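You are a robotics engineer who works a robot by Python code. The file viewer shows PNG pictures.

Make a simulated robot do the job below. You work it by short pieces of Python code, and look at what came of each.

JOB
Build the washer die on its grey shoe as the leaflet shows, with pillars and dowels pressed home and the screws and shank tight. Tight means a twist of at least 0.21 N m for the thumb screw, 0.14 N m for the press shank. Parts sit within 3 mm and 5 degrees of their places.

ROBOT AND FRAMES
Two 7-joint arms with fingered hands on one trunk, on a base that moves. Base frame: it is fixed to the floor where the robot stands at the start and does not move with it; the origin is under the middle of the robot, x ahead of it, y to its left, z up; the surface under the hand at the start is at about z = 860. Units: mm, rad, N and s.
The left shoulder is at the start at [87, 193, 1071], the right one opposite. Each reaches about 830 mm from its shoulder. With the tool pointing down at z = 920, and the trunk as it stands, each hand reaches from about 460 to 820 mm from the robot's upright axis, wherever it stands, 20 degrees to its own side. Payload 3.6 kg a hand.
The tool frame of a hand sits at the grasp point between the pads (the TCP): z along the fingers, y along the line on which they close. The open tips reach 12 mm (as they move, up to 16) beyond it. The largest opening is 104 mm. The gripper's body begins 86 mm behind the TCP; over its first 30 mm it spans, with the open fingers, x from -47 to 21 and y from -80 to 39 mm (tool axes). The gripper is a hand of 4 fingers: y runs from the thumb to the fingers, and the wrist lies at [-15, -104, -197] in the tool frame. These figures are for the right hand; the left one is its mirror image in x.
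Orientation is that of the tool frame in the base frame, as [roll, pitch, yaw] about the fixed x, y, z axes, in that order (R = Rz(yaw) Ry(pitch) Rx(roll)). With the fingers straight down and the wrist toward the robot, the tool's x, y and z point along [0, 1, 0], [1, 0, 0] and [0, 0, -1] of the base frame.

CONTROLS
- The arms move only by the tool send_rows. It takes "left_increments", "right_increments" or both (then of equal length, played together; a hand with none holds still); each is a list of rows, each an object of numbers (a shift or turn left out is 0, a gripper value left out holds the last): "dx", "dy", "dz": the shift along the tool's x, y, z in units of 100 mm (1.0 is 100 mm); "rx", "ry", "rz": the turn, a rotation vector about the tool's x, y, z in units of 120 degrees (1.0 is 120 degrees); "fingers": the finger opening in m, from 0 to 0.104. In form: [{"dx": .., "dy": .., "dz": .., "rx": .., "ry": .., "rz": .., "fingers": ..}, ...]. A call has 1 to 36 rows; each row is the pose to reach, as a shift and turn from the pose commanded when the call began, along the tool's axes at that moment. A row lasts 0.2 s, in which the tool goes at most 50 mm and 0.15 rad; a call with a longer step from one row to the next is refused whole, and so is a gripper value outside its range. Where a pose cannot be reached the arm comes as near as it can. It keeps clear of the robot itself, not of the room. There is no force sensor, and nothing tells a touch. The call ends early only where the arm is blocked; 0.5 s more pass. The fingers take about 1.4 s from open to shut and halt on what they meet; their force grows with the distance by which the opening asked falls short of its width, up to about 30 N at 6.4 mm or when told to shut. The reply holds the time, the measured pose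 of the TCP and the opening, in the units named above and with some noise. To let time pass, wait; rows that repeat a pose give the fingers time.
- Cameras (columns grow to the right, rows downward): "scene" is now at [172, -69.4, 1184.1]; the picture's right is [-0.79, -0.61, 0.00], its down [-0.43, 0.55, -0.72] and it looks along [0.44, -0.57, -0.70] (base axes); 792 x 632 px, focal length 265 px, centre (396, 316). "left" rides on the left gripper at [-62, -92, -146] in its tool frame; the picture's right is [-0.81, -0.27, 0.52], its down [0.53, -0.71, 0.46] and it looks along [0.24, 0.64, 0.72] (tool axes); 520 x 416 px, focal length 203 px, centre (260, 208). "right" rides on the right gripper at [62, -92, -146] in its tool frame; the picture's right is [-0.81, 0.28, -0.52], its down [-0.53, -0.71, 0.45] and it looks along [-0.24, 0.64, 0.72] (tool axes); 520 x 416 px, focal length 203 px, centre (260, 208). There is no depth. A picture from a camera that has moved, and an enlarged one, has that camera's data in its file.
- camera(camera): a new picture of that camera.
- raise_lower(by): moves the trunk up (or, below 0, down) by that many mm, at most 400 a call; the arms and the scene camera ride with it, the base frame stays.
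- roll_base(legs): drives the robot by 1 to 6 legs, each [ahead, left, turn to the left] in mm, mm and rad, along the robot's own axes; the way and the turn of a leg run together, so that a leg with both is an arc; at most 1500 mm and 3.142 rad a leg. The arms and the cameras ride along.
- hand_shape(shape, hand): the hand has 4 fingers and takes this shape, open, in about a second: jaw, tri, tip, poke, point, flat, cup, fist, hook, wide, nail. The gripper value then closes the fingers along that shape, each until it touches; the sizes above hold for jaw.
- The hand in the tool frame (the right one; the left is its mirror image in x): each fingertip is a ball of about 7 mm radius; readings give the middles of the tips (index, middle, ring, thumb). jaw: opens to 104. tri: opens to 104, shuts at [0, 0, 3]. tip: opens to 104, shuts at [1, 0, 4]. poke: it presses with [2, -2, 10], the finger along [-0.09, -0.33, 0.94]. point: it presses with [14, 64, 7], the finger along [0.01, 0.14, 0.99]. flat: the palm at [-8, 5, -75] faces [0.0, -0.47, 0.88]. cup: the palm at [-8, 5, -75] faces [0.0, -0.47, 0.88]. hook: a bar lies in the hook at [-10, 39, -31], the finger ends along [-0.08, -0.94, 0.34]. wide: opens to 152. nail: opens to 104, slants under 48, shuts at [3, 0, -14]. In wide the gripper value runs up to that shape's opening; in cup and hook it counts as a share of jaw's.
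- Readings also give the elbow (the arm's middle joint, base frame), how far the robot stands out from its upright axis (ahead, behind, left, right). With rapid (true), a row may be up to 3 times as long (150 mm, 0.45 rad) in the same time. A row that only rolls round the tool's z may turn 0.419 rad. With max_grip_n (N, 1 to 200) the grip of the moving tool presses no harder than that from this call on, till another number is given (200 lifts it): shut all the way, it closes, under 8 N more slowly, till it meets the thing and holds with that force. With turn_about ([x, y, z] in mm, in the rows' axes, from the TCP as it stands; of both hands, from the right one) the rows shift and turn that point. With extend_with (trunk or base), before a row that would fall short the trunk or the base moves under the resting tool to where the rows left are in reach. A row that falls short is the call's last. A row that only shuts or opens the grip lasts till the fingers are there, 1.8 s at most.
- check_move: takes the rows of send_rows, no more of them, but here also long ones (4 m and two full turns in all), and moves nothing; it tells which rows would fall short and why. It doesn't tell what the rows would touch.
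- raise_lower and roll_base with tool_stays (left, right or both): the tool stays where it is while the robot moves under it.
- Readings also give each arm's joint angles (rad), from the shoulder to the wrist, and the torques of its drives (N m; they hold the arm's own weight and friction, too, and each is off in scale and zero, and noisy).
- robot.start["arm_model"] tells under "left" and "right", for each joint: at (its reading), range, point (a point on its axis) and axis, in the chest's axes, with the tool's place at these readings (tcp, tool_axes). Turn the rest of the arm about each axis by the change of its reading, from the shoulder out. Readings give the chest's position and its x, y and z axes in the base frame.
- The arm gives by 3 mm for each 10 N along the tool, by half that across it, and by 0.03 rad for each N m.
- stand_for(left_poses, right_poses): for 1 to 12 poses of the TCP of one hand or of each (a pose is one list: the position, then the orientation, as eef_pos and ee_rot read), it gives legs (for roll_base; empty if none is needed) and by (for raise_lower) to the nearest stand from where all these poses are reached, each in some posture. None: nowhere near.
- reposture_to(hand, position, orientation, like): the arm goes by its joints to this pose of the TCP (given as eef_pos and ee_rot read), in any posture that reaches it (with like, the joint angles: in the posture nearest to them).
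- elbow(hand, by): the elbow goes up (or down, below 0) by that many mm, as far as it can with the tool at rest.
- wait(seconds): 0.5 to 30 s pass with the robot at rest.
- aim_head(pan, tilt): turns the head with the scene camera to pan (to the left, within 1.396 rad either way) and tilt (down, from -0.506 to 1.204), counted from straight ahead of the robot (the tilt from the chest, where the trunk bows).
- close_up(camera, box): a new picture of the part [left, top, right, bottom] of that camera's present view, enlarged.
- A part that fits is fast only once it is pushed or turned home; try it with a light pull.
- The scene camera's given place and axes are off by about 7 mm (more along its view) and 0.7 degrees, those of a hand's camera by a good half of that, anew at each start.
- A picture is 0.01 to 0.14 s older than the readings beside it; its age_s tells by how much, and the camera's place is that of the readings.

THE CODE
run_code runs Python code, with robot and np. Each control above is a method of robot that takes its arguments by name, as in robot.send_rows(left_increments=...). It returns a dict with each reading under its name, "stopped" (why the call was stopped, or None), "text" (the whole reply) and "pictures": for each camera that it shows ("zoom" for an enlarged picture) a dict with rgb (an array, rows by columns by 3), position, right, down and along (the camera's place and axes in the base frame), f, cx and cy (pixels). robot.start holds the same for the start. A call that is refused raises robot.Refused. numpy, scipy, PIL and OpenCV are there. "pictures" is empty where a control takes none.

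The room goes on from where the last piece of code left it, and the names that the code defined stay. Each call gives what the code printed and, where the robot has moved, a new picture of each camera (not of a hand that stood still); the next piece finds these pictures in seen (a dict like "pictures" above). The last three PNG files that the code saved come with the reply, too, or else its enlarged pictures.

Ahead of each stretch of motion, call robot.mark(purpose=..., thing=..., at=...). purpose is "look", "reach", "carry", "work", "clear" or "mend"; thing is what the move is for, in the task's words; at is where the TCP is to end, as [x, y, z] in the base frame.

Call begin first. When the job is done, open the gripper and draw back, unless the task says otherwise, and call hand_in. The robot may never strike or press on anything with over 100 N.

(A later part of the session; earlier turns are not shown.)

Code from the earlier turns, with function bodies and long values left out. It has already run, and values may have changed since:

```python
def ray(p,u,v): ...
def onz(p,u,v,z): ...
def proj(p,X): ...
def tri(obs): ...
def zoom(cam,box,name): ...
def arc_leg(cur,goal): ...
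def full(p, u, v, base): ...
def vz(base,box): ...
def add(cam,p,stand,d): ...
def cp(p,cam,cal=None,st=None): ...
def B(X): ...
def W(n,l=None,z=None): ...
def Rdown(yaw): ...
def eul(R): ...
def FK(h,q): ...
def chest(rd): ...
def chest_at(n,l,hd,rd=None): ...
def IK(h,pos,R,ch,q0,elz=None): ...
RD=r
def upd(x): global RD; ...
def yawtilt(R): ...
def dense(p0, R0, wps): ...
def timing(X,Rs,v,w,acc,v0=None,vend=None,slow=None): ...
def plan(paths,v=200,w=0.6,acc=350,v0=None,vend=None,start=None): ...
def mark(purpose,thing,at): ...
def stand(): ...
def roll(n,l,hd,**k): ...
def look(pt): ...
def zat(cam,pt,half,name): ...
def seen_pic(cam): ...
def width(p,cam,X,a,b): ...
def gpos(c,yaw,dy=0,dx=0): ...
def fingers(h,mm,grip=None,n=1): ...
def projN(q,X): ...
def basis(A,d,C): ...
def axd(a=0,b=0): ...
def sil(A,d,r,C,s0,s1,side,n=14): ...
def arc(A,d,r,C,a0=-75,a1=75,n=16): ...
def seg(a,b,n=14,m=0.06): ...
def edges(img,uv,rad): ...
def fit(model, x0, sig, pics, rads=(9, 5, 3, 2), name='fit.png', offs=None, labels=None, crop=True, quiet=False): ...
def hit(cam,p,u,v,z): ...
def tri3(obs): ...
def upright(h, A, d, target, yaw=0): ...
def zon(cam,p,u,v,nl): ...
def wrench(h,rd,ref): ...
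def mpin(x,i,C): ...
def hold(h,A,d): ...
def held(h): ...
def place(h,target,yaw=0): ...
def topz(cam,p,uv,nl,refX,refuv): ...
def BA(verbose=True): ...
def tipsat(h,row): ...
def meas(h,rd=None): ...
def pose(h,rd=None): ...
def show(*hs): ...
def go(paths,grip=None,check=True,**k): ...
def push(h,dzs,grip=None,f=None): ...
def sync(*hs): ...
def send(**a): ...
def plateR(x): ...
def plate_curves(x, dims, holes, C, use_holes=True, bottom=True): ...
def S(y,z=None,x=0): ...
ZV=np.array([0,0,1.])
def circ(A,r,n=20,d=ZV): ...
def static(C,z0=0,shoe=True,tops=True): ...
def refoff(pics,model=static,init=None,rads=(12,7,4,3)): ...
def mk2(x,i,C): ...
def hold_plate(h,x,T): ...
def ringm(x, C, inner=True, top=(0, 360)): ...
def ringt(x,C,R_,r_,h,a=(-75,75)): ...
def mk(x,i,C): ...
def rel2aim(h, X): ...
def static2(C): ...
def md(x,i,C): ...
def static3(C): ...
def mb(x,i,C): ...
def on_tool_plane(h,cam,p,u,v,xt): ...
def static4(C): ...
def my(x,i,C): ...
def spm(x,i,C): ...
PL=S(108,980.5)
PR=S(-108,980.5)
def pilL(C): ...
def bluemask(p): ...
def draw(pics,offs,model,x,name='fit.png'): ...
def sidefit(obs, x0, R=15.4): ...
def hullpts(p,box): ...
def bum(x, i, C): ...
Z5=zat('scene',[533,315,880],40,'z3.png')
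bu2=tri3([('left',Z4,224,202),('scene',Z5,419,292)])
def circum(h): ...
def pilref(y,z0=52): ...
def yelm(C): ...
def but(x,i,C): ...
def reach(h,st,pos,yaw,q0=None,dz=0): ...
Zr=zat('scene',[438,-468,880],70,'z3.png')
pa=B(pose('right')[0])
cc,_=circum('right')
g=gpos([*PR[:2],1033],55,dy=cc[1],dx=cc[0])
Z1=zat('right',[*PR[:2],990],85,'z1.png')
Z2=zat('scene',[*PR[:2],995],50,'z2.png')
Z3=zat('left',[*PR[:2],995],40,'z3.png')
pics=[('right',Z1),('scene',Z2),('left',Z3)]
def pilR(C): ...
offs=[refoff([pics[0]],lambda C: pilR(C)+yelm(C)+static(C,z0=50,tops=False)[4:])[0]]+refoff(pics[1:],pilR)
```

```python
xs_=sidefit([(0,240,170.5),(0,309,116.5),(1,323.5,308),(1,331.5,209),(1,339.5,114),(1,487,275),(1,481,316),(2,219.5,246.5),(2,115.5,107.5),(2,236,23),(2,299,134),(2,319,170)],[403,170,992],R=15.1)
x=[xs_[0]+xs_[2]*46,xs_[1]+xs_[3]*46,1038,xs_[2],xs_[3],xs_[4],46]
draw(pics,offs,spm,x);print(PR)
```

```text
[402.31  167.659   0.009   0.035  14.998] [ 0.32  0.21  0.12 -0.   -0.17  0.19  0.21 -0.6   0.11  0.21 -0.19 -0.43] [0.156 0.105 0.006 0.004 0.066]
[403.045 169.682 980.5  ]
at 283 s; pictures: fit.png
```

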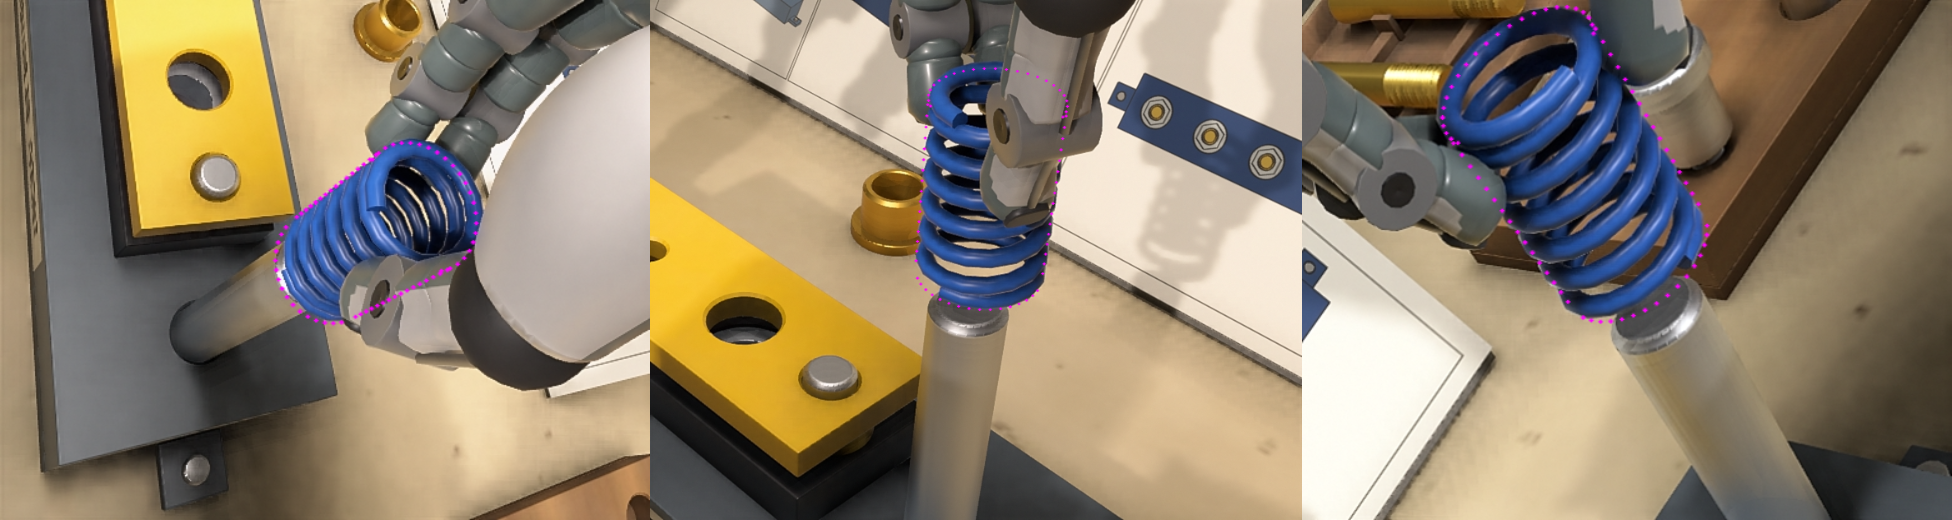

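```python
A=np.array([xs_[0],xs_[1],992.]);d=axd(xs_[2],xs_[3])
hold('right',A,d)
p1,R1=place('right',[*PR[:2],985]);p2,R2=place('right',[*PR[:2],970]);p3,R3=place('right',[*PR[:2],896.5])
mark('carry','spring onto the right pillar',p3)
go({'right':[(p1,R1,None,2),(p2,R2,None,2),(p3,R3,None,0)]},v=80,v0=(22,25),vend=(10,40))
Z2=zat('scene',[*PR[:2],930],60,'z2.png');Z3=zat('scene',bu2,40,'z3.png')
```

```text
in tool [-1.6 -3.  41. ] [ 0.013  0.034 -0.999]
right t 285.7 pos [403.3 170.9 938. ] yaw 55.0 lean [0.5 1.9] | meas-aim [ 0.2 -0.7  0.4] [-0.1  0.   0. ] w 21.6 tri elbow [ 462. -193. 1080.]
   tips [[8.2, 16.2, 4.4], [-8.1, 19.9, 4.1], [-24.9, -4.0, -64.6], [-0.7, -20.8, 3.4]] q [2.204, 0.202, -1.389, 1.991, 1.082, -1.401, 1.108] tq [14.77, 0.76, 7.09, -0.76, -0.6, 0.35, 0.02]
at 286 s; pictures: scene, right, z2.png, z3.png
```

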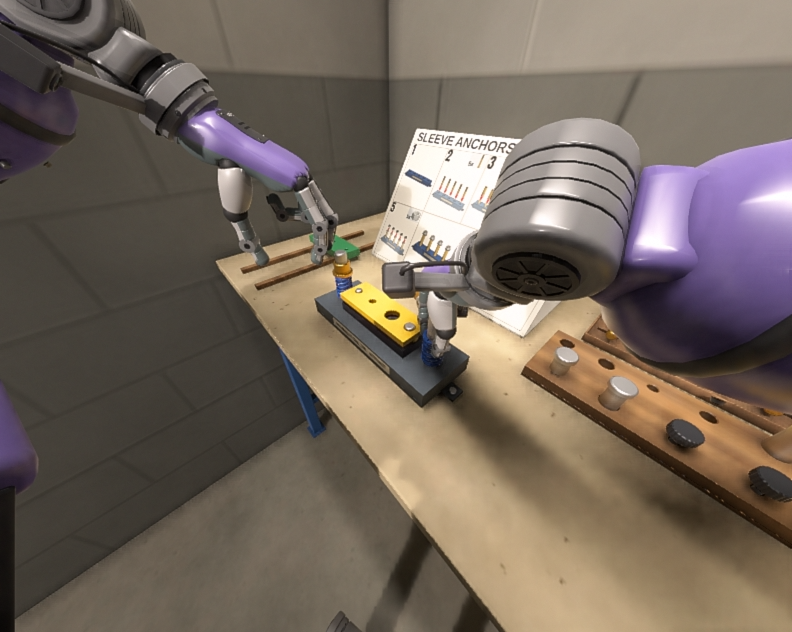

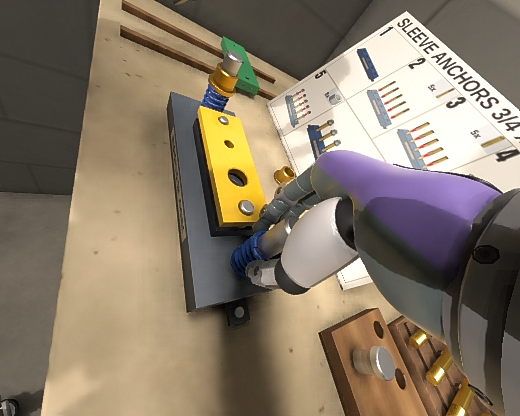

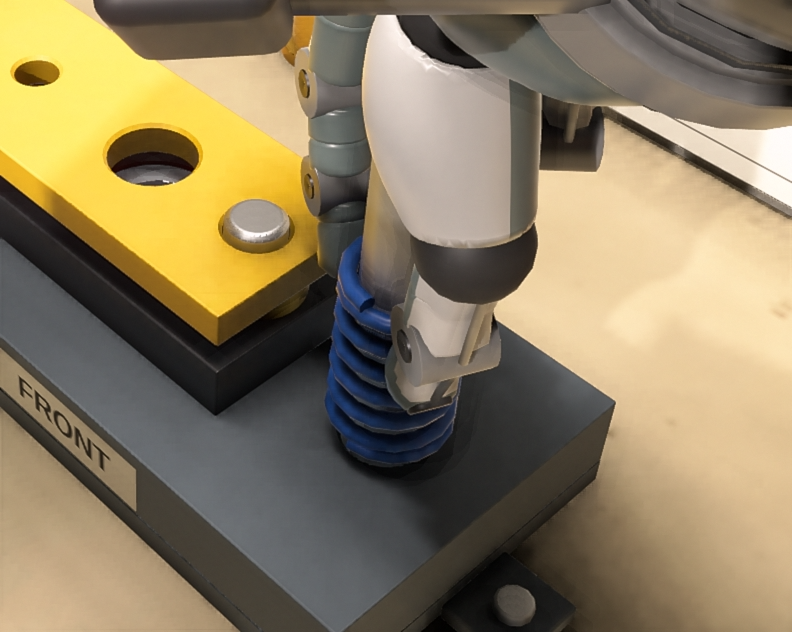

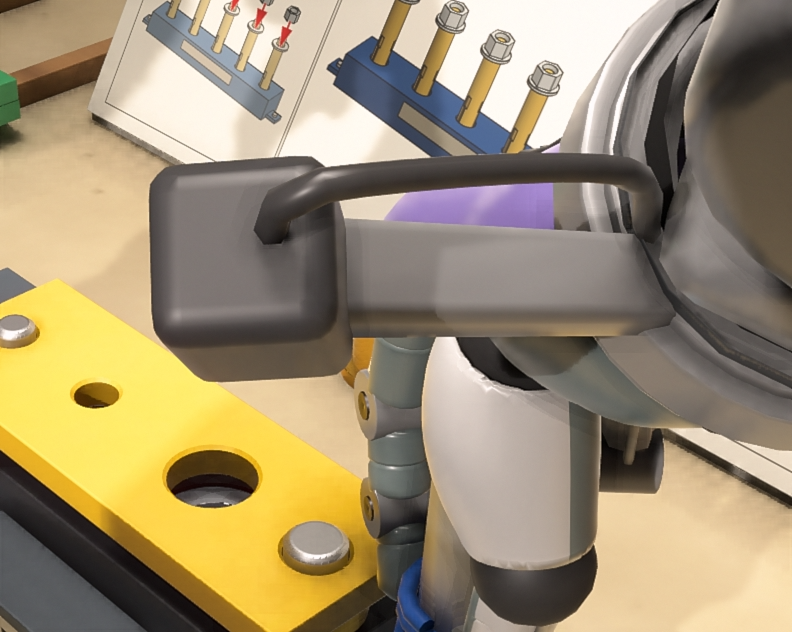

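```python
print('leaflet foot',hit('scene',Z5,400,258,863),hit('scene',Z5,792,430,863))
pa=B(pose('right')[0])
mark('clear','spring on the right pillar',[470,-70,1010])
fingers('right',42)
go({'right':[([*pa[:2],1020],55,46,20),([470,-70,1010],50,60,0)]},v=220)
mark('reach','second brass bush',[*bu2[:2],912])
go({'left':[([*bu2[:2],1020],-50,48,70),([*bu2[:2],912],-50,48,0)]},v=220)
Z1=zat('left',bu2,60,'z1.png');Z2=zat('scene',bu2,50,'z2.png');Z3=zat('right',bu2,40,'z3.png')
```

```text
leaflet foot [578.362 329.674 863.   ] [579.861 218.273 863.   ]
right t 287.3 pos [403.4 170.9 938.4] yaw 55.0 lean [0.5 1.9] | meas-aim [ 0.3 -0.8  0.8] [-0.1  0.   0. ] w 42.2 tri elbow [ 462. -193. 1080.]
   tips [[8.7, 28.4, 3.7], [-8.7, 27.3, 4.4], [-25.1, -7.5, -55.4], [0.7, -29.0, 3.1]] q [2.206, 0.202, -1.389, 1.991, 1.082, -1.403, 1.108] tq [14.61, 0.19, 6.93, -1.17, -0.57, 0.32, 0.03]
right t 289.9 pos [ 470.5  -70.1 1010. ] yaw 50.2 lean [-0.1  0.4] | meas-aim [ 0.5 -0.1  0. ] [0.4 0.1 0.2] w 58.3 tri elbow [ 409. -423. 1089.]
   tips [[8.6, 36.9, 4.3], [-8.5, 37.0, 4.1], [-25.1, -7.5, -55.4], [0.0, -38.7, 3.4]] q [2.204, 0.969, -1.056, 2.264, 1.522, -1.471, 0.696] tq [11.46, 0.44, 5.79, -1.95, -0.33, 0.39, 0.0]
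left t 292.5 pos [541.2 313.3 913.1] yaw -50.0 lean [ 0.  -0.2] | meas-aim [ 0.9 -0.6  1.1] [-0.2 -0.  -0. ] w 47.4 tri elbow [222. 387. 989.]
   tips [[-8.6, 31.3, 4.0], [7.8, 31.7, 4.4], [24.9, -7.8, -55.3], [0.2, -31.4, 3.3]] q [1.751, 0.757, -0.658, 1.309, 1.536, -1.58, -0.73] tq [14.76, 4.08, 5.38, 2.87, 0.47, 0.41, -0.05]
at 292 s; pictures: scene, right, left, z1.png, z2.png, z3.png
```

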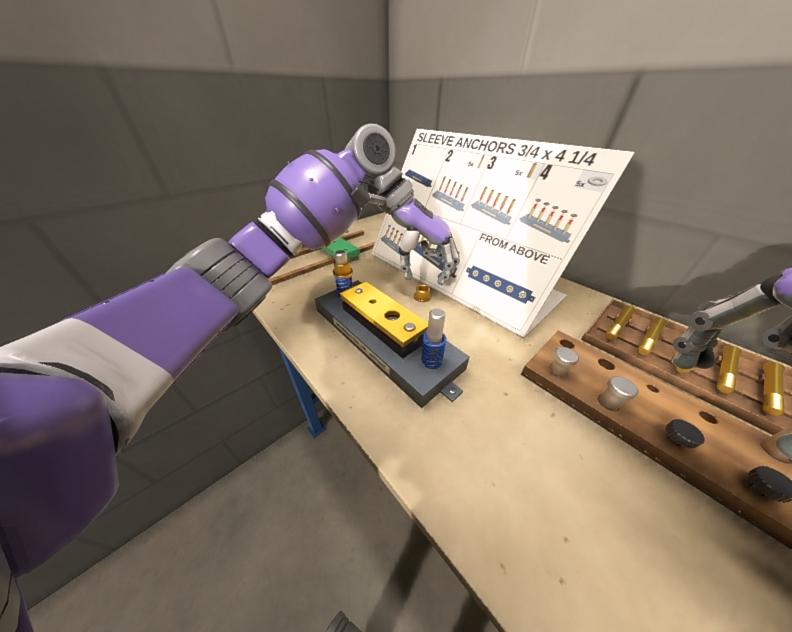

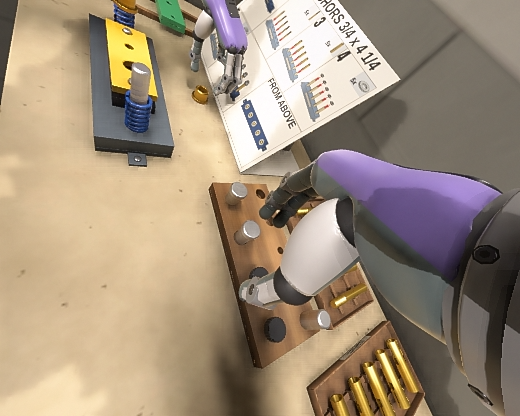

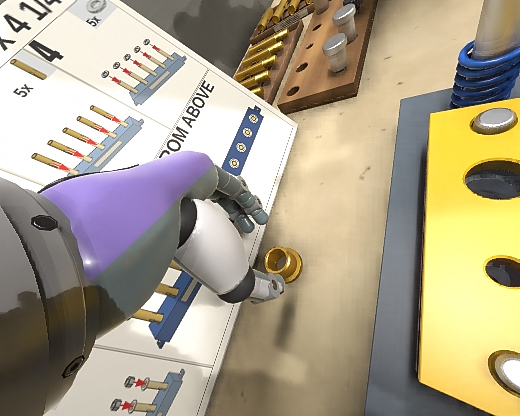

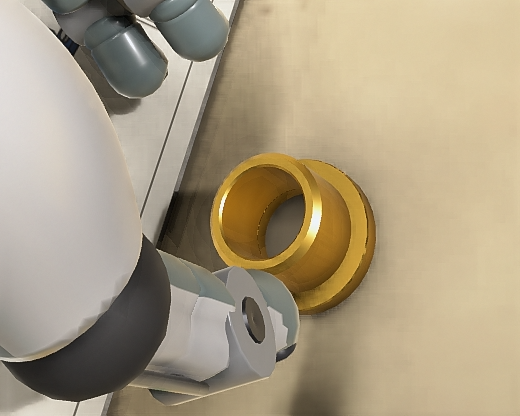

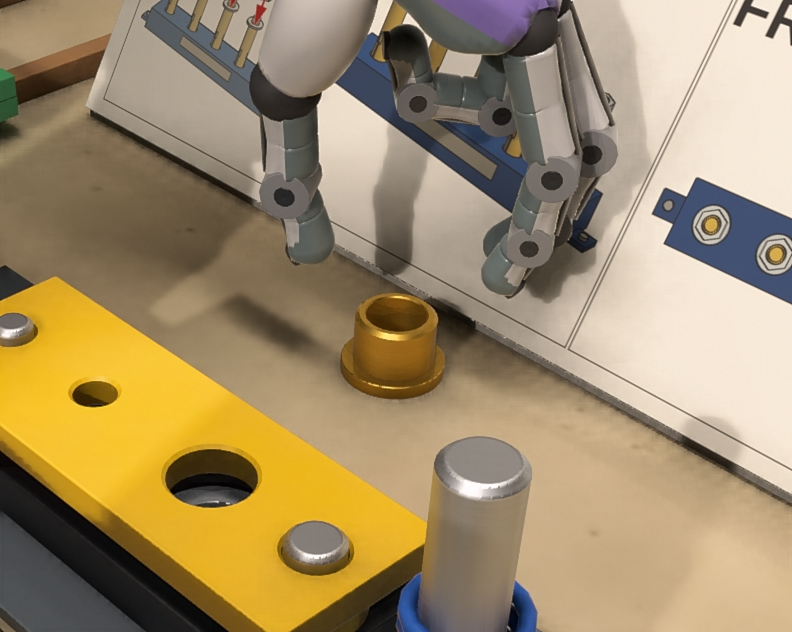

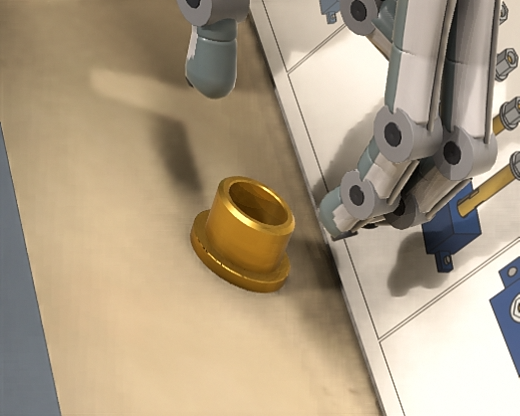

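```python
k1=tri3([('scene',Z2,592,153),('right',Z3,452,152)]);k2=tri3([('scene',Z2,551,180),('right',Z3,393,134)]);k3=tri3([('scene',Z2,497,117),('right',Z3,358,14)])
for k in (k1,k2,k3): print('gap to leaflet at grip height',579+0.56*(k[2]-33-863)-k[0])
xl=fit(bum,[*bu2[:2],883.3,13.886,18.106,17.308,21.768,10.824],[2,2,.01,.01,.01,.01,.01,.01],[('left',Z1)],rads=(9,6,4,3,2))
c=rel2aim('left',xl[:3]);print(c)
def armpts(h,rd=None):
    rd=rd or RD;c_,Rc=chest(rd);return B(FK(h,rd[h+'_joint angles'])[2]@Rc.T+c_)
print(np.round(armpts('left')))
```

```text
tri [572.2 268.7 951.4] [[-0.1, 0.5], [0.3, -0.4]]
tri [550.8 267.1 950.8] [[0.0, -0.2], [-0.1, 0.2]]
tri [530.6 274.4 975.6] [[0.2, -1.2], [-0.7, 1.0]]
gap to leaflet at grip height 37.811115399708
gap to leaflet at grip height 58.93681264408292
gap to leaflet at grip height 93.02929521623525
fit [540.279 315.136 883.3    13.885  18.105  17.307  21.769  10.824] sd [0.064 0.051 0.01  0.01  0.01  0.01  0.01  0.01 ] med px 0.32
[539.359 315.857 882.206]
[[  71.   66. 1069.]
 [  54.  132. 1069.]
 [  98.  210. 1041.]
 [ 222.  385.  993.]
 [ 311.  408. 1022.]
 [ 486.  404. 1111.]
 [ 507.  378. 1068.]]
at 292 s; pictures: fit.png
```

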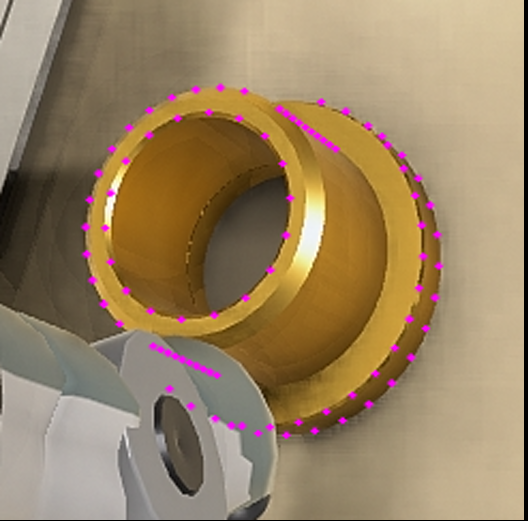

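```python
g=gpos([c[0],c[1],c[2]-4],-50,dy=-1.2,dx=0.7);print(g)
mark('reach','second brass bush',g)
x=upd(robot.elbow(hand='left',by=110));print(x['text'][:300]);show('left');print(np.round(armpts('left')))
def segd(a,b,p):
    t=np.clip((p-a)@(b-a)/((b-a)@(b-a)),0,1);return np.linalg.norm(a+t*(b-a)-p)
ap=armpts('left');print('forearm to pillar top',segd(ap[4],ap[5],PL),'after 34 mm down',segd(ap[4],ap[5],PL+[0,0,34]))
sync('left')
```

```text
[539.595 314.488 878.206]
t: 294.2
left_eef_pos: [531.2, -330.2, 913.3]
left_ee_rot: [3.139, 0.002, -0.383]
left_gripper_width: 47.4
left_shape: tri
left_fingertips: [[-8.6, 31.3, 4.0], [7.8, 31.7, 4.4], [24.9, -7.8, -55.3], [0.2, -31.4, 3.3]]
left_joint angles: [2.344, 0.922, -1.71, 1.307, 2.143, -1.14, -0.853]
left_joint t
left t 294.2 pos [541.3 313.4 913.3] yaw -50.0 lean [ 0.  -0.2] | meas-aim [ 1.  -0.5  1.3] [-0.2 -0.  -0. ] w 47.4 tri elbow [ 196.  407. 1099.]
   tips [[-8.6, 31.3, 4.0], [7.8, 31.7, 4.4], [24.9, -7.8, -55.3], [0.2, -31.4, 3.3]] q [2.344, 0.922, -1.71, 1.307, 2.143, -1.14, -0.853] tq [14.08, -0.87, 6.74, -0.26, 0.35, 0.22, -0.01]
[[  71.   66. 1069.]
 [  54.  132. 1069.]
 [  89.  218. 1078.]
 [ 197.  409. 1101.]
 [ 292.  427. 1106.]
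 [ 486.  404. 1111.]
 [ 507.  378. 1067.]]
forearm to pillar top 131.64518370808736 after 34 mm down 98.66978707146446
aim left [540.2 313.8 912. ] -50.0 [0. 0.]
at 294 s; pictures: scene
```

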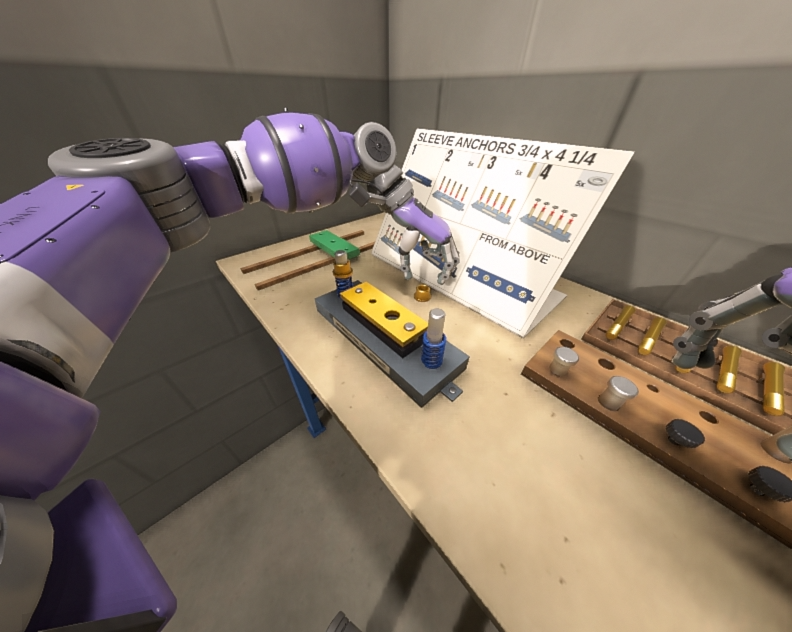

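```python
g=np.array([540.0,314.3,879.])
go({'left':[(g,-50,46,0)]},v=90)
fingers('left',0,grip=9);print(circum('left'))
Z1=zat('left',bu2,50,'z1.png')
```

```text
left t 295.3 pos [540.2 314.8 878.9] yaw -50.0 lean [ 0.  -0.2] | meas-aim [ 0.2  0.5 -0.1] [-0.2 -0.  -0. ] w 46.1 tri elbow [ 194.  410. 1086.]
   tips [[-8.2, 30.2, 4.0], [7.9, 30.7, 4.5], [24.9, -7.8, -55.3], [-0.4, -30.1, 2.8]] q [2.311, 0.929, -1.756, 1.321, 2.159, -1.07, -0.892] tq [14.89, -0.06, 6.3, -0.37, 0.45, 0.2, -0.02]
left t 296.8 pos [541.  315.4 880.3] yaw -50.0 lean [ 0.1 -0.2] | meas-aim [1.  1.1 1.3] [-0.2 -0.1 -0. ] w 18.2 tri elbow [ 194.  410. 1086.]
   tips [[-8.3, 15.1, 4.9], [7.7, 17.1, 3.6], [24.9, -7.8, -55.3], [0.1, -21.6, 3.1]] q [2.313, 0.93, -1.756, 1.323, 2.157, -1.07, -0.89] tq [14.44, -0.48, 6.44, -0.41, 0.46, 0.24, -0.1]
(array([ 1.946, -1.866]), np.float64(19.81990832923778))
at 297 s; pictures: scene, left, z1.png
```

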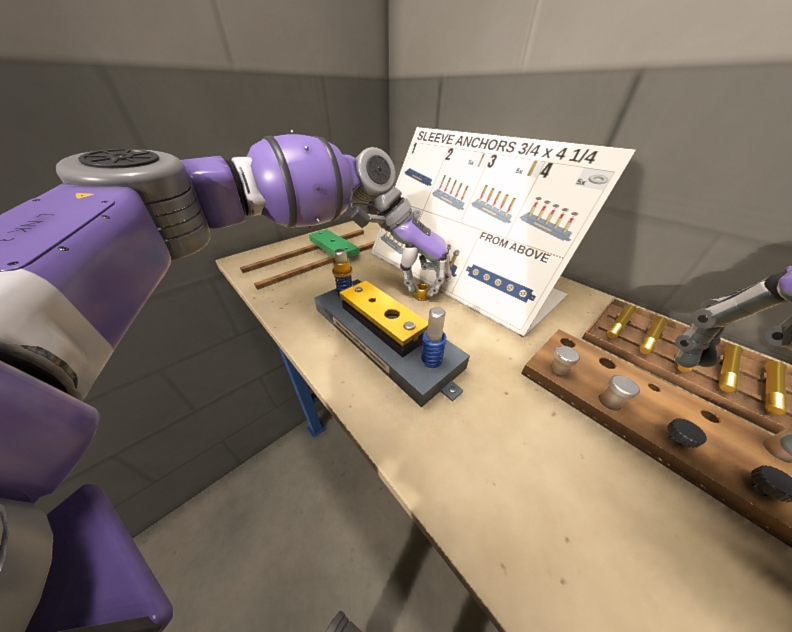

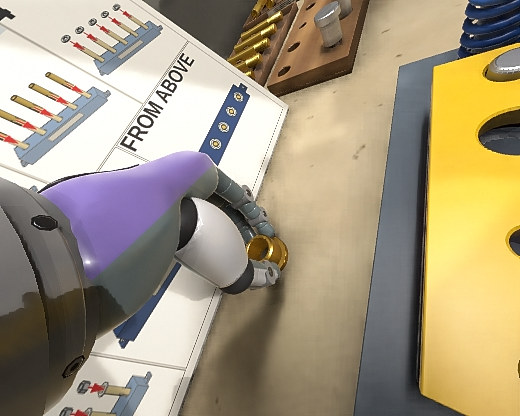

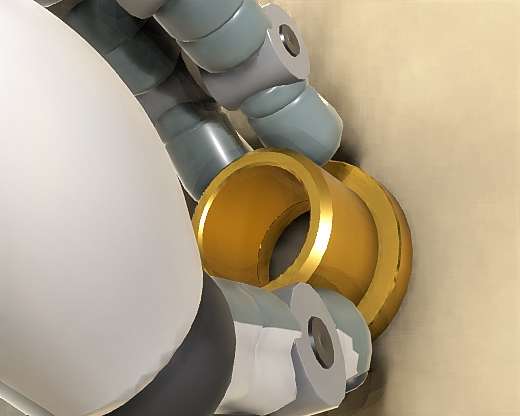

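```python
cc,rr=circum('left');pa=B(pose('left')[0])
g=gpos([*PR[:2],1007],-50,dy=cc[1],dx=cc[0])
mark('carry','brass bush onto the right pillar',g)
go({'left':[([*pa[:2],1025],-50,None,60),([*g[:2],1020],-50,None,14),(g,-50,None,0)]},v=200,v0=(8,60))
Z1=zat('left',[*PR[:2],985],80,'z1.png');Z2=zat('scene',[*PR[:2],985],40,'z2.png');Z3=zat('right',[*PR[:2],985],40,'z3.png')
print(np.round(armpts('left')))
```

```text
left t 299.6 pos [ 401.5  165.7 1008.1] yaw -50.0 lean [ 0.  -0.2] | meas-aim [-1.3 -1.3  1.1] [-0.2 -0.  -0. ] w 18.2 tri elbow [ 128.  431. 1129.]
   tips [[-8.8, 12.8, 4.3], [8.3, 16.7, 2.7], [24.7, -3.9, -66.6], [-0.6, -19.9, 3.5]] q [2.602, 1.124, -1.576, 2.11, 2.0, -1.154, -0.112] tq [9.6, -1.91, 5.98, -1.85, 0.09, 0.68, -0.1]
[[  74.   67. 1065.]
 [  56.  133. 1065.]
 [  70.  224. 1082.]
 [ 129.  430. 1132.]
 [ 211.  389. 1163.]
 [ 348.  256. 1207.]
 [ 370.  231. 1163.]]
at 300 s; pictures: scene, left, z1.png, z2.png, z3.png
```

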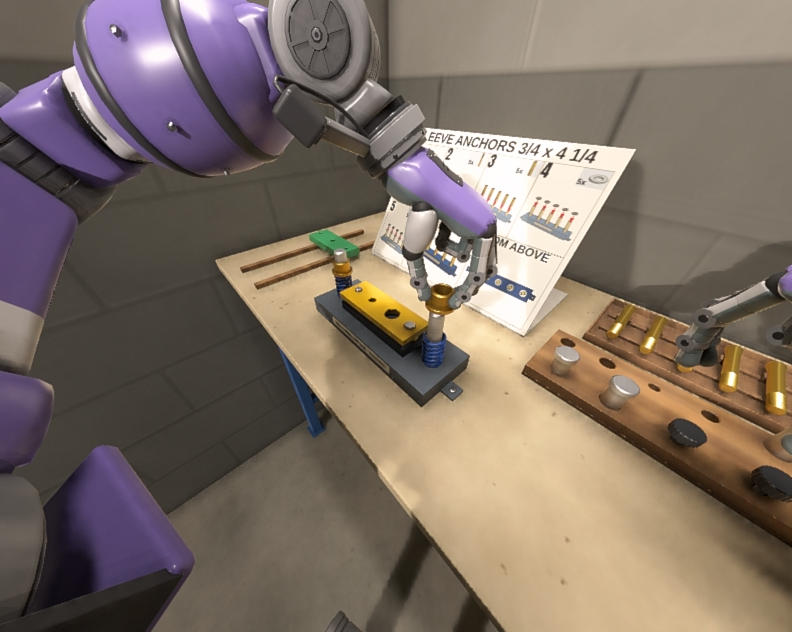

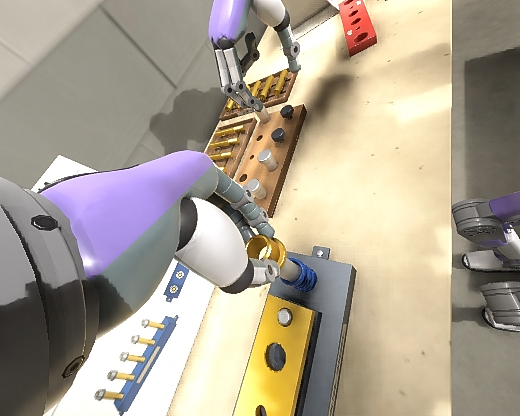

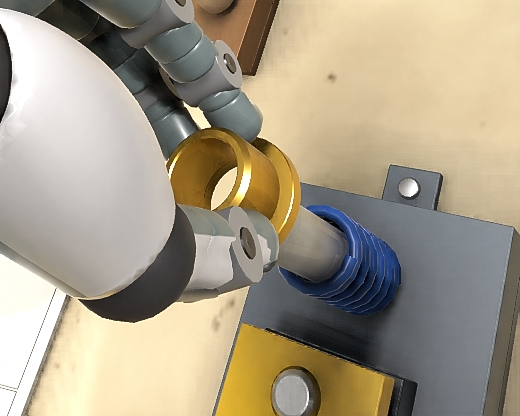

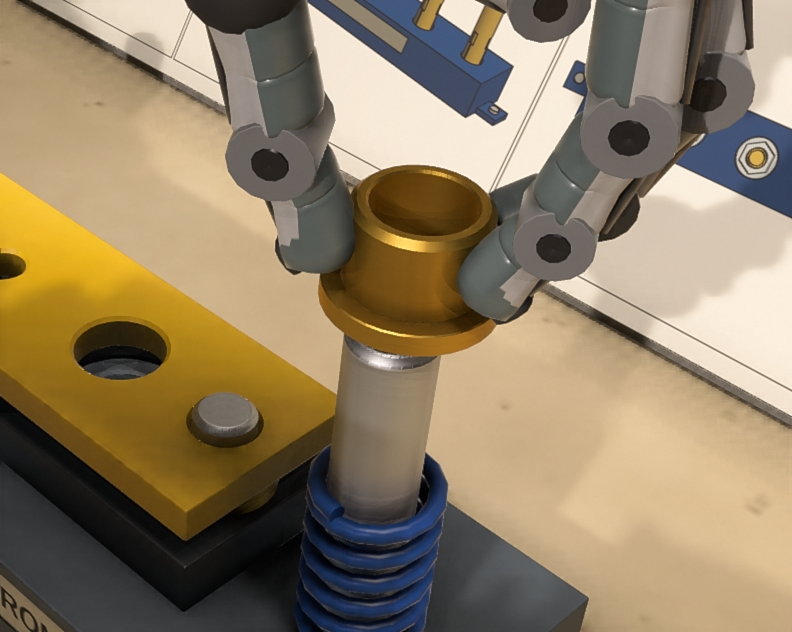

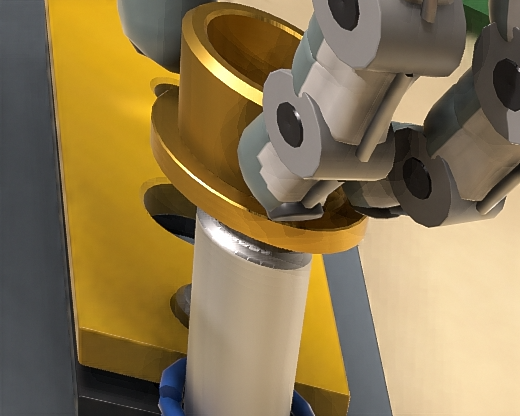

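```python
pics=[('left',Z1),('scene',Z2),('right',Z3)]
offs=[refoff([pics[0]],lambda C: static(C,z0=50,tops=False)+yelm(C))[0]]+refoff(pics[1:],pilref(-108),rads=(20,12,7,4,3))
t=tri3([('left',Z1,207,171),('scene',Z2,426,203)])
xb=fit(but,[*t,0,0],[2,2,2,.05,.05],pics,rads=(12,8,5,3,2),offs=offs)
d=axd(xb[3],xb[4]);print('bottom',xb[:3]-d*21.8,PR)
```

```text
left off [-7.5  4.4] inl 40 / 60 sd [0.47 0.3 ]
scene off [  4.2 -18.1] inl 55 / 61 sd [0.18 0.4 ]
right off [-1. -9.] inl 63 / 66 sd [0.18 0.38]
tri [ 404.7  167.4 1012.5] [[-0.3, -0.3], [-0.5, 0.4]]
fit [ 403.468  166.813 1012.668    0.017   -0.067] sd [0.072 0.09  0.061 0.006 0.005] med px 0.61
bottom [403.102 168.264 990.919] [403.045 169.682 980.5  ]
at 300 s; pictures: fit.png
```

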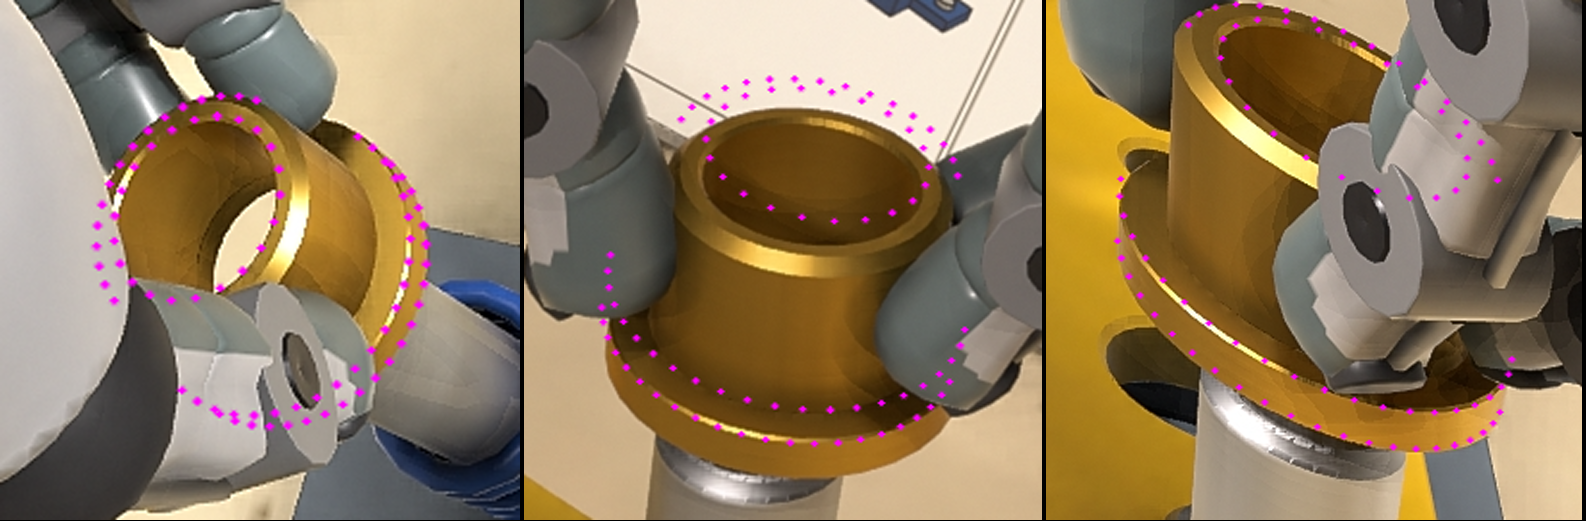

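```python
offs[1]=refoff([pics[1]],pilref(-108),init=[(2,-4)],rads=(5,4,3))[0]
offs[0]=refoff([pics[0]],lambda C: static(C,z0=50,tops=False)+yelm(C),init=[offs[0]],rads=(7,4,3))[0]
xb=fit(but,[403.5,166.8,1012,0,0],[2,2,2,.05,.05],pics,rads=(12,8,5,3,2),offs=offs)
d=axd(xb[3],xb[4]);print('bottom',xb[:3]-d*21.8,PR)
```

```text
scene off [ 2.2 -3.5] inl 62 / 66 sd [0.17 0.51]
left off [-7.5  4.4] inl 40 / 60 sd [0.47 0.3 ]
fit [ 402.866  166.181 1012.75    -0.016   -0.082] sd [0.081 0.082 0.06  0.006 0.005] med px 0.60
bottom [403.221 167.955 991.025] [403.045 169.682 980.5  ]
at 300 s; pictures: fit.png
```

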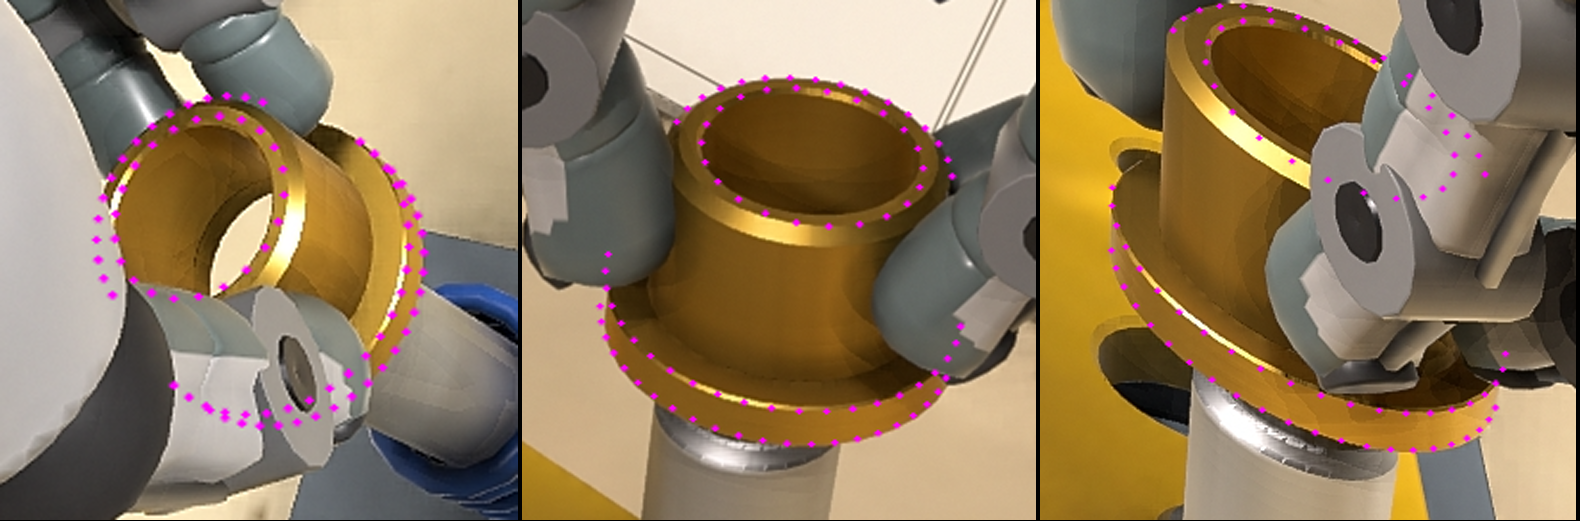

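```python
d=axd(-0.01,-0.075)
hold('left',np.array([403.2,167.9,991.0]),d)
p1,R1=place('left',[*PR[:2],985]);p2,R2=place('left',[*PR[:2],968]);p3,R3=place('left',[*PR[:2],941.5])
mark('carry','brass bush onto the right pillar',p3)
go({'left':[(p1,R1,None,1),(p2,R2,None,1),(p3,R3,None,0)]},v=55,w=0.25,v0=(22,22),vend=(8,30))
Z2=zat('scene',[*PR[:2],945],45,'z2.png');Z3=zat('right',[*PR[:2],945],50,'z3.png')
```

```text
in tool [ 0.9 -0.4 16. ] [-0.056  0.051 -0.997]
left t 301.9 pos [402.7 169.6 959.2] yaw -49.9 lean [-0.4 -4.2] | meas-aim [-0.  -0.4  1.7] [ 0.1 -0.2  0. ] w 18.5 tri elbow [ 115.  441. 1104.]
   tips [[-8.8, 12.8, 4.3], [8.3, 16.7, 2.7], [24.7, -3.9, -66.6], [-0.5, -19.0, 3.0]] q [2.459, 1.196, -1.602, 2.152, 1.958, -1.028, -0.183] tq [9.51, -1.19, 5.97, -1.52, -0.13, 0.41, -0.17]
at 302 s; pictures: scene, left, z2.png, z3.png
```

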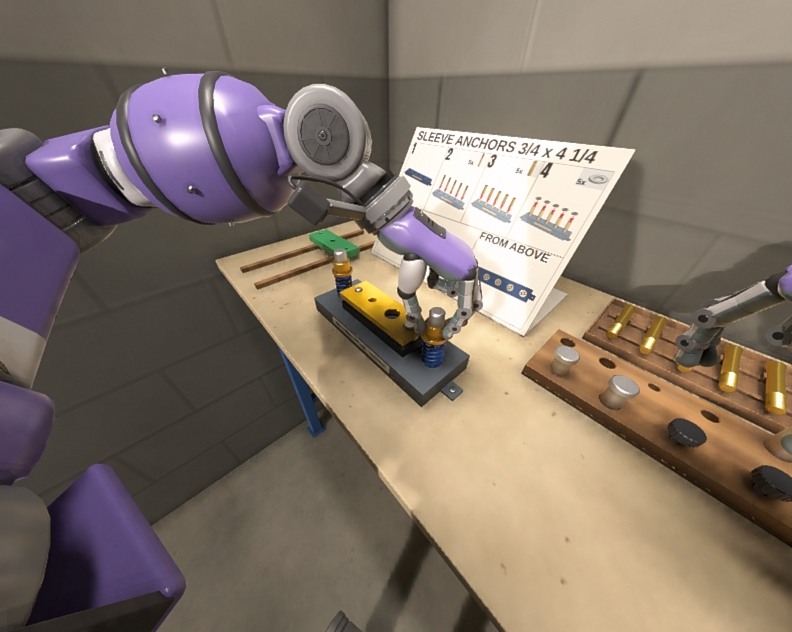

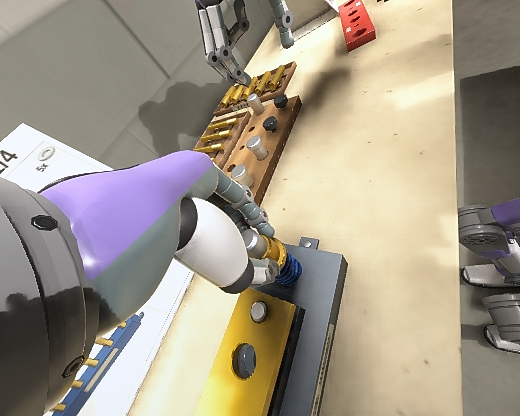

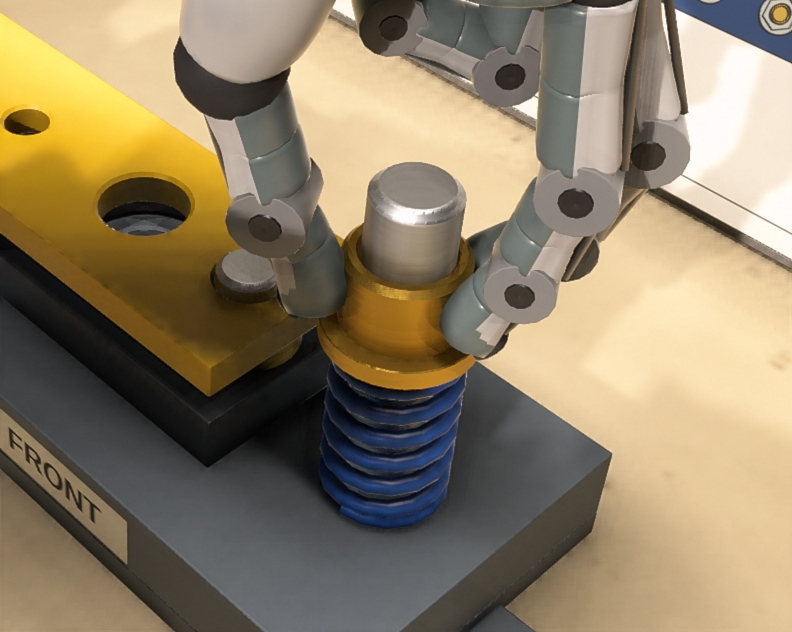

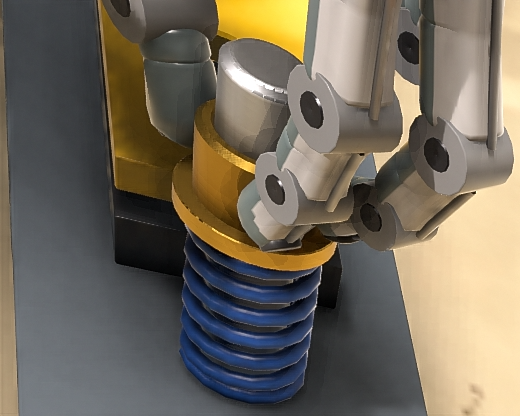

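```python
for nm,(u,v) in dict(c1=(133,492),c2=(304,572),c3=(588,161),c4=(459,122),h1=(253,483),h2=(320,397),h3=(369,335),h4=(423,267),h5=(461,218),h6=(504,164)).items(): print(nm,np.round(hit('scene',Zr,u,v,879),1),np.round(hit('scene',Zr,u,v,883),1))
print('bottom corners',hit('scene',Zr,131,534,861),hit('scene',Zr,299,615,861))
def redm(x,i,C): return plate_curves(x,(x[6],x[7],x[8]),[(108,x[9]),(-108,x[9]),(24,x[10]),(-24,x[10]),(62,x[11]),(-62,x[11])],C,bottom=[0,1])
xr=fit(redm,[432,-465,879,np.radians(15),0,0,256,54,18,15.5,12,5.5],[5,5,3,.1,1e-4,1e-4,5,3,3,1,1,1],[('scene',Zr)],rads=(25,15,9,5,3,2))
```

```text
c1 [ 436.  -341.7  879. ] [ 433.1 -338.8  883. ]
c2 [ 382.8 -356.5  879. ] [ 380.5 -353.4  883. ]
c3 [ 451.6 -608.2  879. ] [ 448.5 -601.9  883. ]
c4 [ 504.2 -594.3  879. ] [ 500.4 -588.2  883. ]
h1 [ 415.5 -371.3  879. ] [ 412.9 -368.   883. ]
h2 [ 427.8 -416.   879. ] [ 425.  -412.1  883. ]
h3 [ 437.8 -452.8  879. ] [ 434.8 -448.5  883. ]
h4 [ 450.  -498.4  879. ] [ 446.9 -493.5  883. ]
h5 [ 460.1 -535.1  879. ] [ 456.9 -529.7  883. ]
h6 [ 472.3 -580.4  879. ] [ 468.9 -574.5  883. ]
bottom corners [ 436.78  -342.266  861.   ] [ 383.251 -357.25   861.   ]
fit [ 433.224 -469.816  872.856    0.264    0.      -0.     264.746   45.197    0.014   11.076    8.579   15.094] sd [0.539 0.799 0.771 0.001 0.    0.    0.613 0.311 0.165 0.232 0.42  0.29 ] med px 0.04
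at 302 s; pictures: fit.png
```

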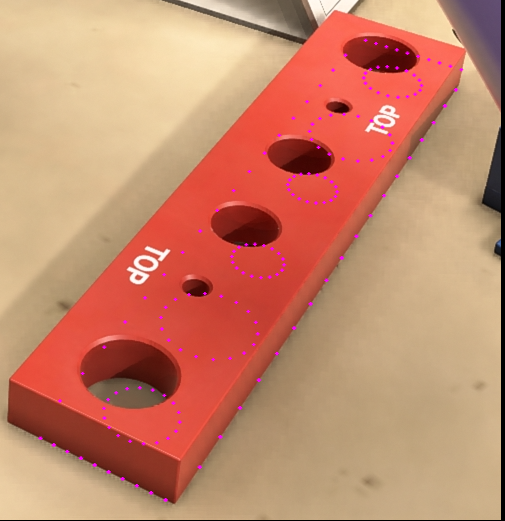

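```python
xr=fit(redm,[443.6,-475.4,879,np.radians(15.2),0,0,260,55,18,15,12,5.3],[2,2,.3,.02,1e-4,1e-4,2,1,1,1,1,1],[('scene',Zr)],rads=(5,3,2))
print(np.degrees(xr[3]))
qr=np.array([2.2,1.0,-1.3,1.8,1.5,-1.2,0.5]);ql=np.array([2.2,1.0,-1.3,1.8,1.8,-1.2,-0.3])
for st in [(-80,120,15),(-60,170,20),(-70,200,25)]:
    print(st)
    reach('right',st,[403,278,1010],0,qr);reach('right',st,[403,278,957],0,qr)
    reach('right',st,[527,-154,905],10,qr);reach('right',st,[597,-168,915],10,qr);reach('right',st,[527,43,915],10,qr)
    for y in (-25,110): reach('right',st,[403,340,1000],y,qr);reach('right',st,[403,216,1000],y,qr)
    reach('left',st,[514,612,885],0,ql);reach('left',st,[403,278,990],0,ql);reach('left',st,[403,278,1020],0,ql)
```

```text
fit [ 443.55  -474.518  878.942    0.265   -0.       0.     260.56    55.677   17.067   14.25    11.133    4.125] sd [0.178 0.26  0.239 0.001 0.    0.    0.315 0.13  0.181 0.087 0.086 0.084] med px 0.21
15.162791923822619
(-80, 120, 15)
right [403, 278, 1010] 0 err 0.0 q [ 2.49  0.27 -1.47  1.82  1.28 -1.81  1.74] margin 0.19 j6 elb [ 350.  -19. 1170.] wr-sh 415
right [403, 278, 957] 0 err 0.0 q [ 2.35  0.27 -1.49  1.88  1.15 -1.81  1.79] margin 0.19 j6 elb [ 361.  -19. 1129.] wr-sh 401
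right [527, -154, 905] 10 err 0.0 q [ 2.1   1.52 -1.39  1.88  1.3  -1.09  0.51] margin 0.63 j4 elb [ 177. -331. 1073.] wr-sh 401
right [597, -168, 915] 10 err 0.0 q [ 2.11  1.33 -1.37  1.54  1.36 -1.1   0.32] margin 0.85 j1 elb [ 229. -303. 1071.] wr-sh 472
right [527, 43, 915] 10 err 0.0 q [ 2.13  1.05 -1.39  1.98  1.06 -1.37  1.03] margin 0.54 j4 elb [ 295. -244. 1070.] wr-sh 379
right [403, 340, 1000] -25 err 0.0 q [ 2.5  -0.07 -1.55  1.39  1.34 -1.96  2.04] margin 0.05 j6 elb [ 322.   83. 1173.] wr-sh 499
right [403, 216, 1000] -25 err 0.0 q [ 2.53  0.32 -1.55  1.88  1.41 -1.99  2.14] margin 0.02 j6 elb [ 348.  -39. 1179.] wr-sh 402
right [403, 340, 1000] 110 err 0.0 q [ 2.19  0.23 -1.17  1.32  1.83 -1.41 -0.53] margin 0.60 j6 elb [ 365.   -6. 1089.] wr-sh 509
right [403, 216, 1000] 110 err 0.0 q [ 2.13  0.6  -1.11  1.65  1.93 -1.46 -0.55] margin 0.54 j6 elb [ 357. -121. 1074.] wr-sh 450
left [514, 612, 885] 0 err 0.0 q [ 2.12  0.83 -1.44  1.08  1.51 -1.   -0.02] margin 0.85 j1 elb [ 123.  593. 1064.] wr-sh 544
left [403, 278, 990] 0 err 0.0 q [ 2.33  0.6  -1.35  2.04  1.23 -1.53  1.16] margin 0.47 j6 elb [ 175.  546. 1120.] wr-sh 365
left [403, 278, 1020] 0 err 0.0 q [ 2.41  0.59 -1.36  1.99  1.31 -1.54  1.14] margin 0.47 j6 elb [ 172.  543. 1143.] wr-sh 376
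(-60, 170, 20)
right [403, 278, 1010] 0 err 0.0 q [ 2.51  0.52 -1.45  2.1   1.35 -1.88  1.84] margin 0.12 j6 elb [ 384.  -11. 1169.] wr-sh 350
right [403, 278, 957] 0 err 0.0 q [ 2.35  0.52 -1.46  2.17  1.2  -1.89  1.88] margin 0.11 j6 elb [ 395.   -8. 1125.] wr-sh 333
right [527, -154, 905] 10 err 0.0 q [ 2.13  1.79 -1.44  1.89  1.42 -1.04  0.32] margin 0.62 j4 elb [ 156. -287. 1076.] wr-sh 398
right [597, -168, 915] 10 err 0.0 q [ 2.12  1.59 -1.39  1.57  1.46 -1.06  0.18] margin 0.85 j1 elb [ 217. -266. 1075.] wr-sh 466
right [527, 43, 915] 10 err 0.0 q [ 2.12  1.37 -1.37  2.13  1.12 -1.32  0.97] margin 0.38 j4 elb [ 274. -233. 1072.] wr-sh 342
right [403, 340, 1000] -25 err 0.0 q [ 2.56  0.19 -1.59  1.75  1.47 -1.99  2.23] margin 0.02 j6 elb [ 369.   89. 1190.] wr-sh 431
right [403, 216, 1000] -25 err 0.0 q [ 2.62  0.58 -1.6   2.15  1.52 -1.99  2.24] margin 0.02 j6 elb [ 372.  -34. 1191.] wr-sh 337
right [403, 340, 1000] 110 err 0.0 q [ 2.16  0.54 -1.15  1.66  1.87 -1.39 -0.41] margin 0.62 j6 elb [ 399.  -13. 1081.] wr-sh 449
right [403, 216, 1000] 110 err 0.0 q [ 2.11  0.9  -1.07  1.89  2.02 -1.45 -0.52] margin 0.55 j6 elb [ 367. -123. 1072.] wr-sh 400
left [514, 612, 885] 0 err 0.0 q [ 2.12  0.76 -1.44  1.28  1.39 -1.01  0.2 ] margin 0.85 j1 elb [ 122.  647. 1062.] wr-sh 516
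left [403, 278, 990] 0 err 0.0 q [ 2.36  0.36 -1.38  2.01  1.22 -1.56  1.28] margin 0.45 j6 elb [ 204.  561. 1134.] wr-sh 373
left [403, 278, 1020] 0 err 0.0 q [ 2.45  0.36 -1.38  1.96  1.31 -1.54  1.26] margin 0.47 j6 elb [ 198.  559. 1161.] wr-sh 383
(-70, 200, 25)
right [403, 278, 1010] 0 err 0.0 q [ 2.49  0.74 -1.41  2.22  1.36 -1.92  1.81] margin 0.08 j6 elb [ 384.   -8. 1154.] wr-sh 320
right [403, 278, 957] 0 err 0.0 q [ 2.33  0.75 -1.43  2.29  1.21 -1.92  1.86] margin 0.09 j6 elb [ 392.   -8. 1115.] wr-sh 301
right [527, -154, 905] 10 err 0.0 q [ 2.17  1.92 -1.47  1.79  1.5  -1.03  0.15] margin 0.64 j2 elb [ 145. -246. 1073.] wr-sh 420
right [597, -168, 915] 10 err 0.0 q [ 2.14  1.7  -1.42  1.46  1.55 -1.05  0.02] margin 0.82 j1 elb [ 211. -227. 1075.] wr-sh 486
right [527, 43, 915] 10 err 0.0 q [ 2.12  1.59 -1.38  2.13  1.17 -1.25  0.85] margin 0.39 j4 elb [ 243. -211. 1075.] wr-sh 343
right [403, 340, 1000] -25 err 0.0 q [ 2.6   0.4  -1.64  1.91  1.5  -1.99  2.26] margin 0.02 j6 elb [ 377.   91. 1194.] wr-sh 395
right [403, 216, 1000] -25 err 0.0 q [ 2.69  0.81 -1.66  2.27  1.52 -1.99  2.21] margin 0.02 j6 elb [ 365.  -36. 1186.] wr-sh 308
right [403, 340, 1000] 110 err 0.0 q [ 2.14  0.75 -1.12  1.77  1.91 -1.41 -0.42] margin 0.60 j6 elb [ 395.  -10. 1077.] wr-sh 426
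right [403, 216, 1000] 110 err 0.0 q [ 2.1   1.13 -1.06  1.94  2.09 -1.47 -0.59] margin 0.54 j6 elb [ 347. -117. 1074.] wr-sh 389
left [514, 612, 885] 0 err 0.0 q [ 2.13  0.56 -1.47  1.2   1.37 -1.01  0.24] margin 0.83 j1 elb [ 122.  657. 1064.] wr-sh 528
left [403, 278, 990] 0 err 0.0 q [ 2.38  0.16 -1.4   1.86  1.21 -1.51  1.27] margin 0.49 j6 elb [ 195.  559. 1142.] wr-sh 407
left [403, 278, 1020] 0 err 0.0 q [ 2.48  0.16 -1.4   1.81  1.31 -1.5   1.25] margin 0.49 j1 elb [ 187.  556. 1170.] wr-sh 416
at 302 s; pictures: fit.png
```

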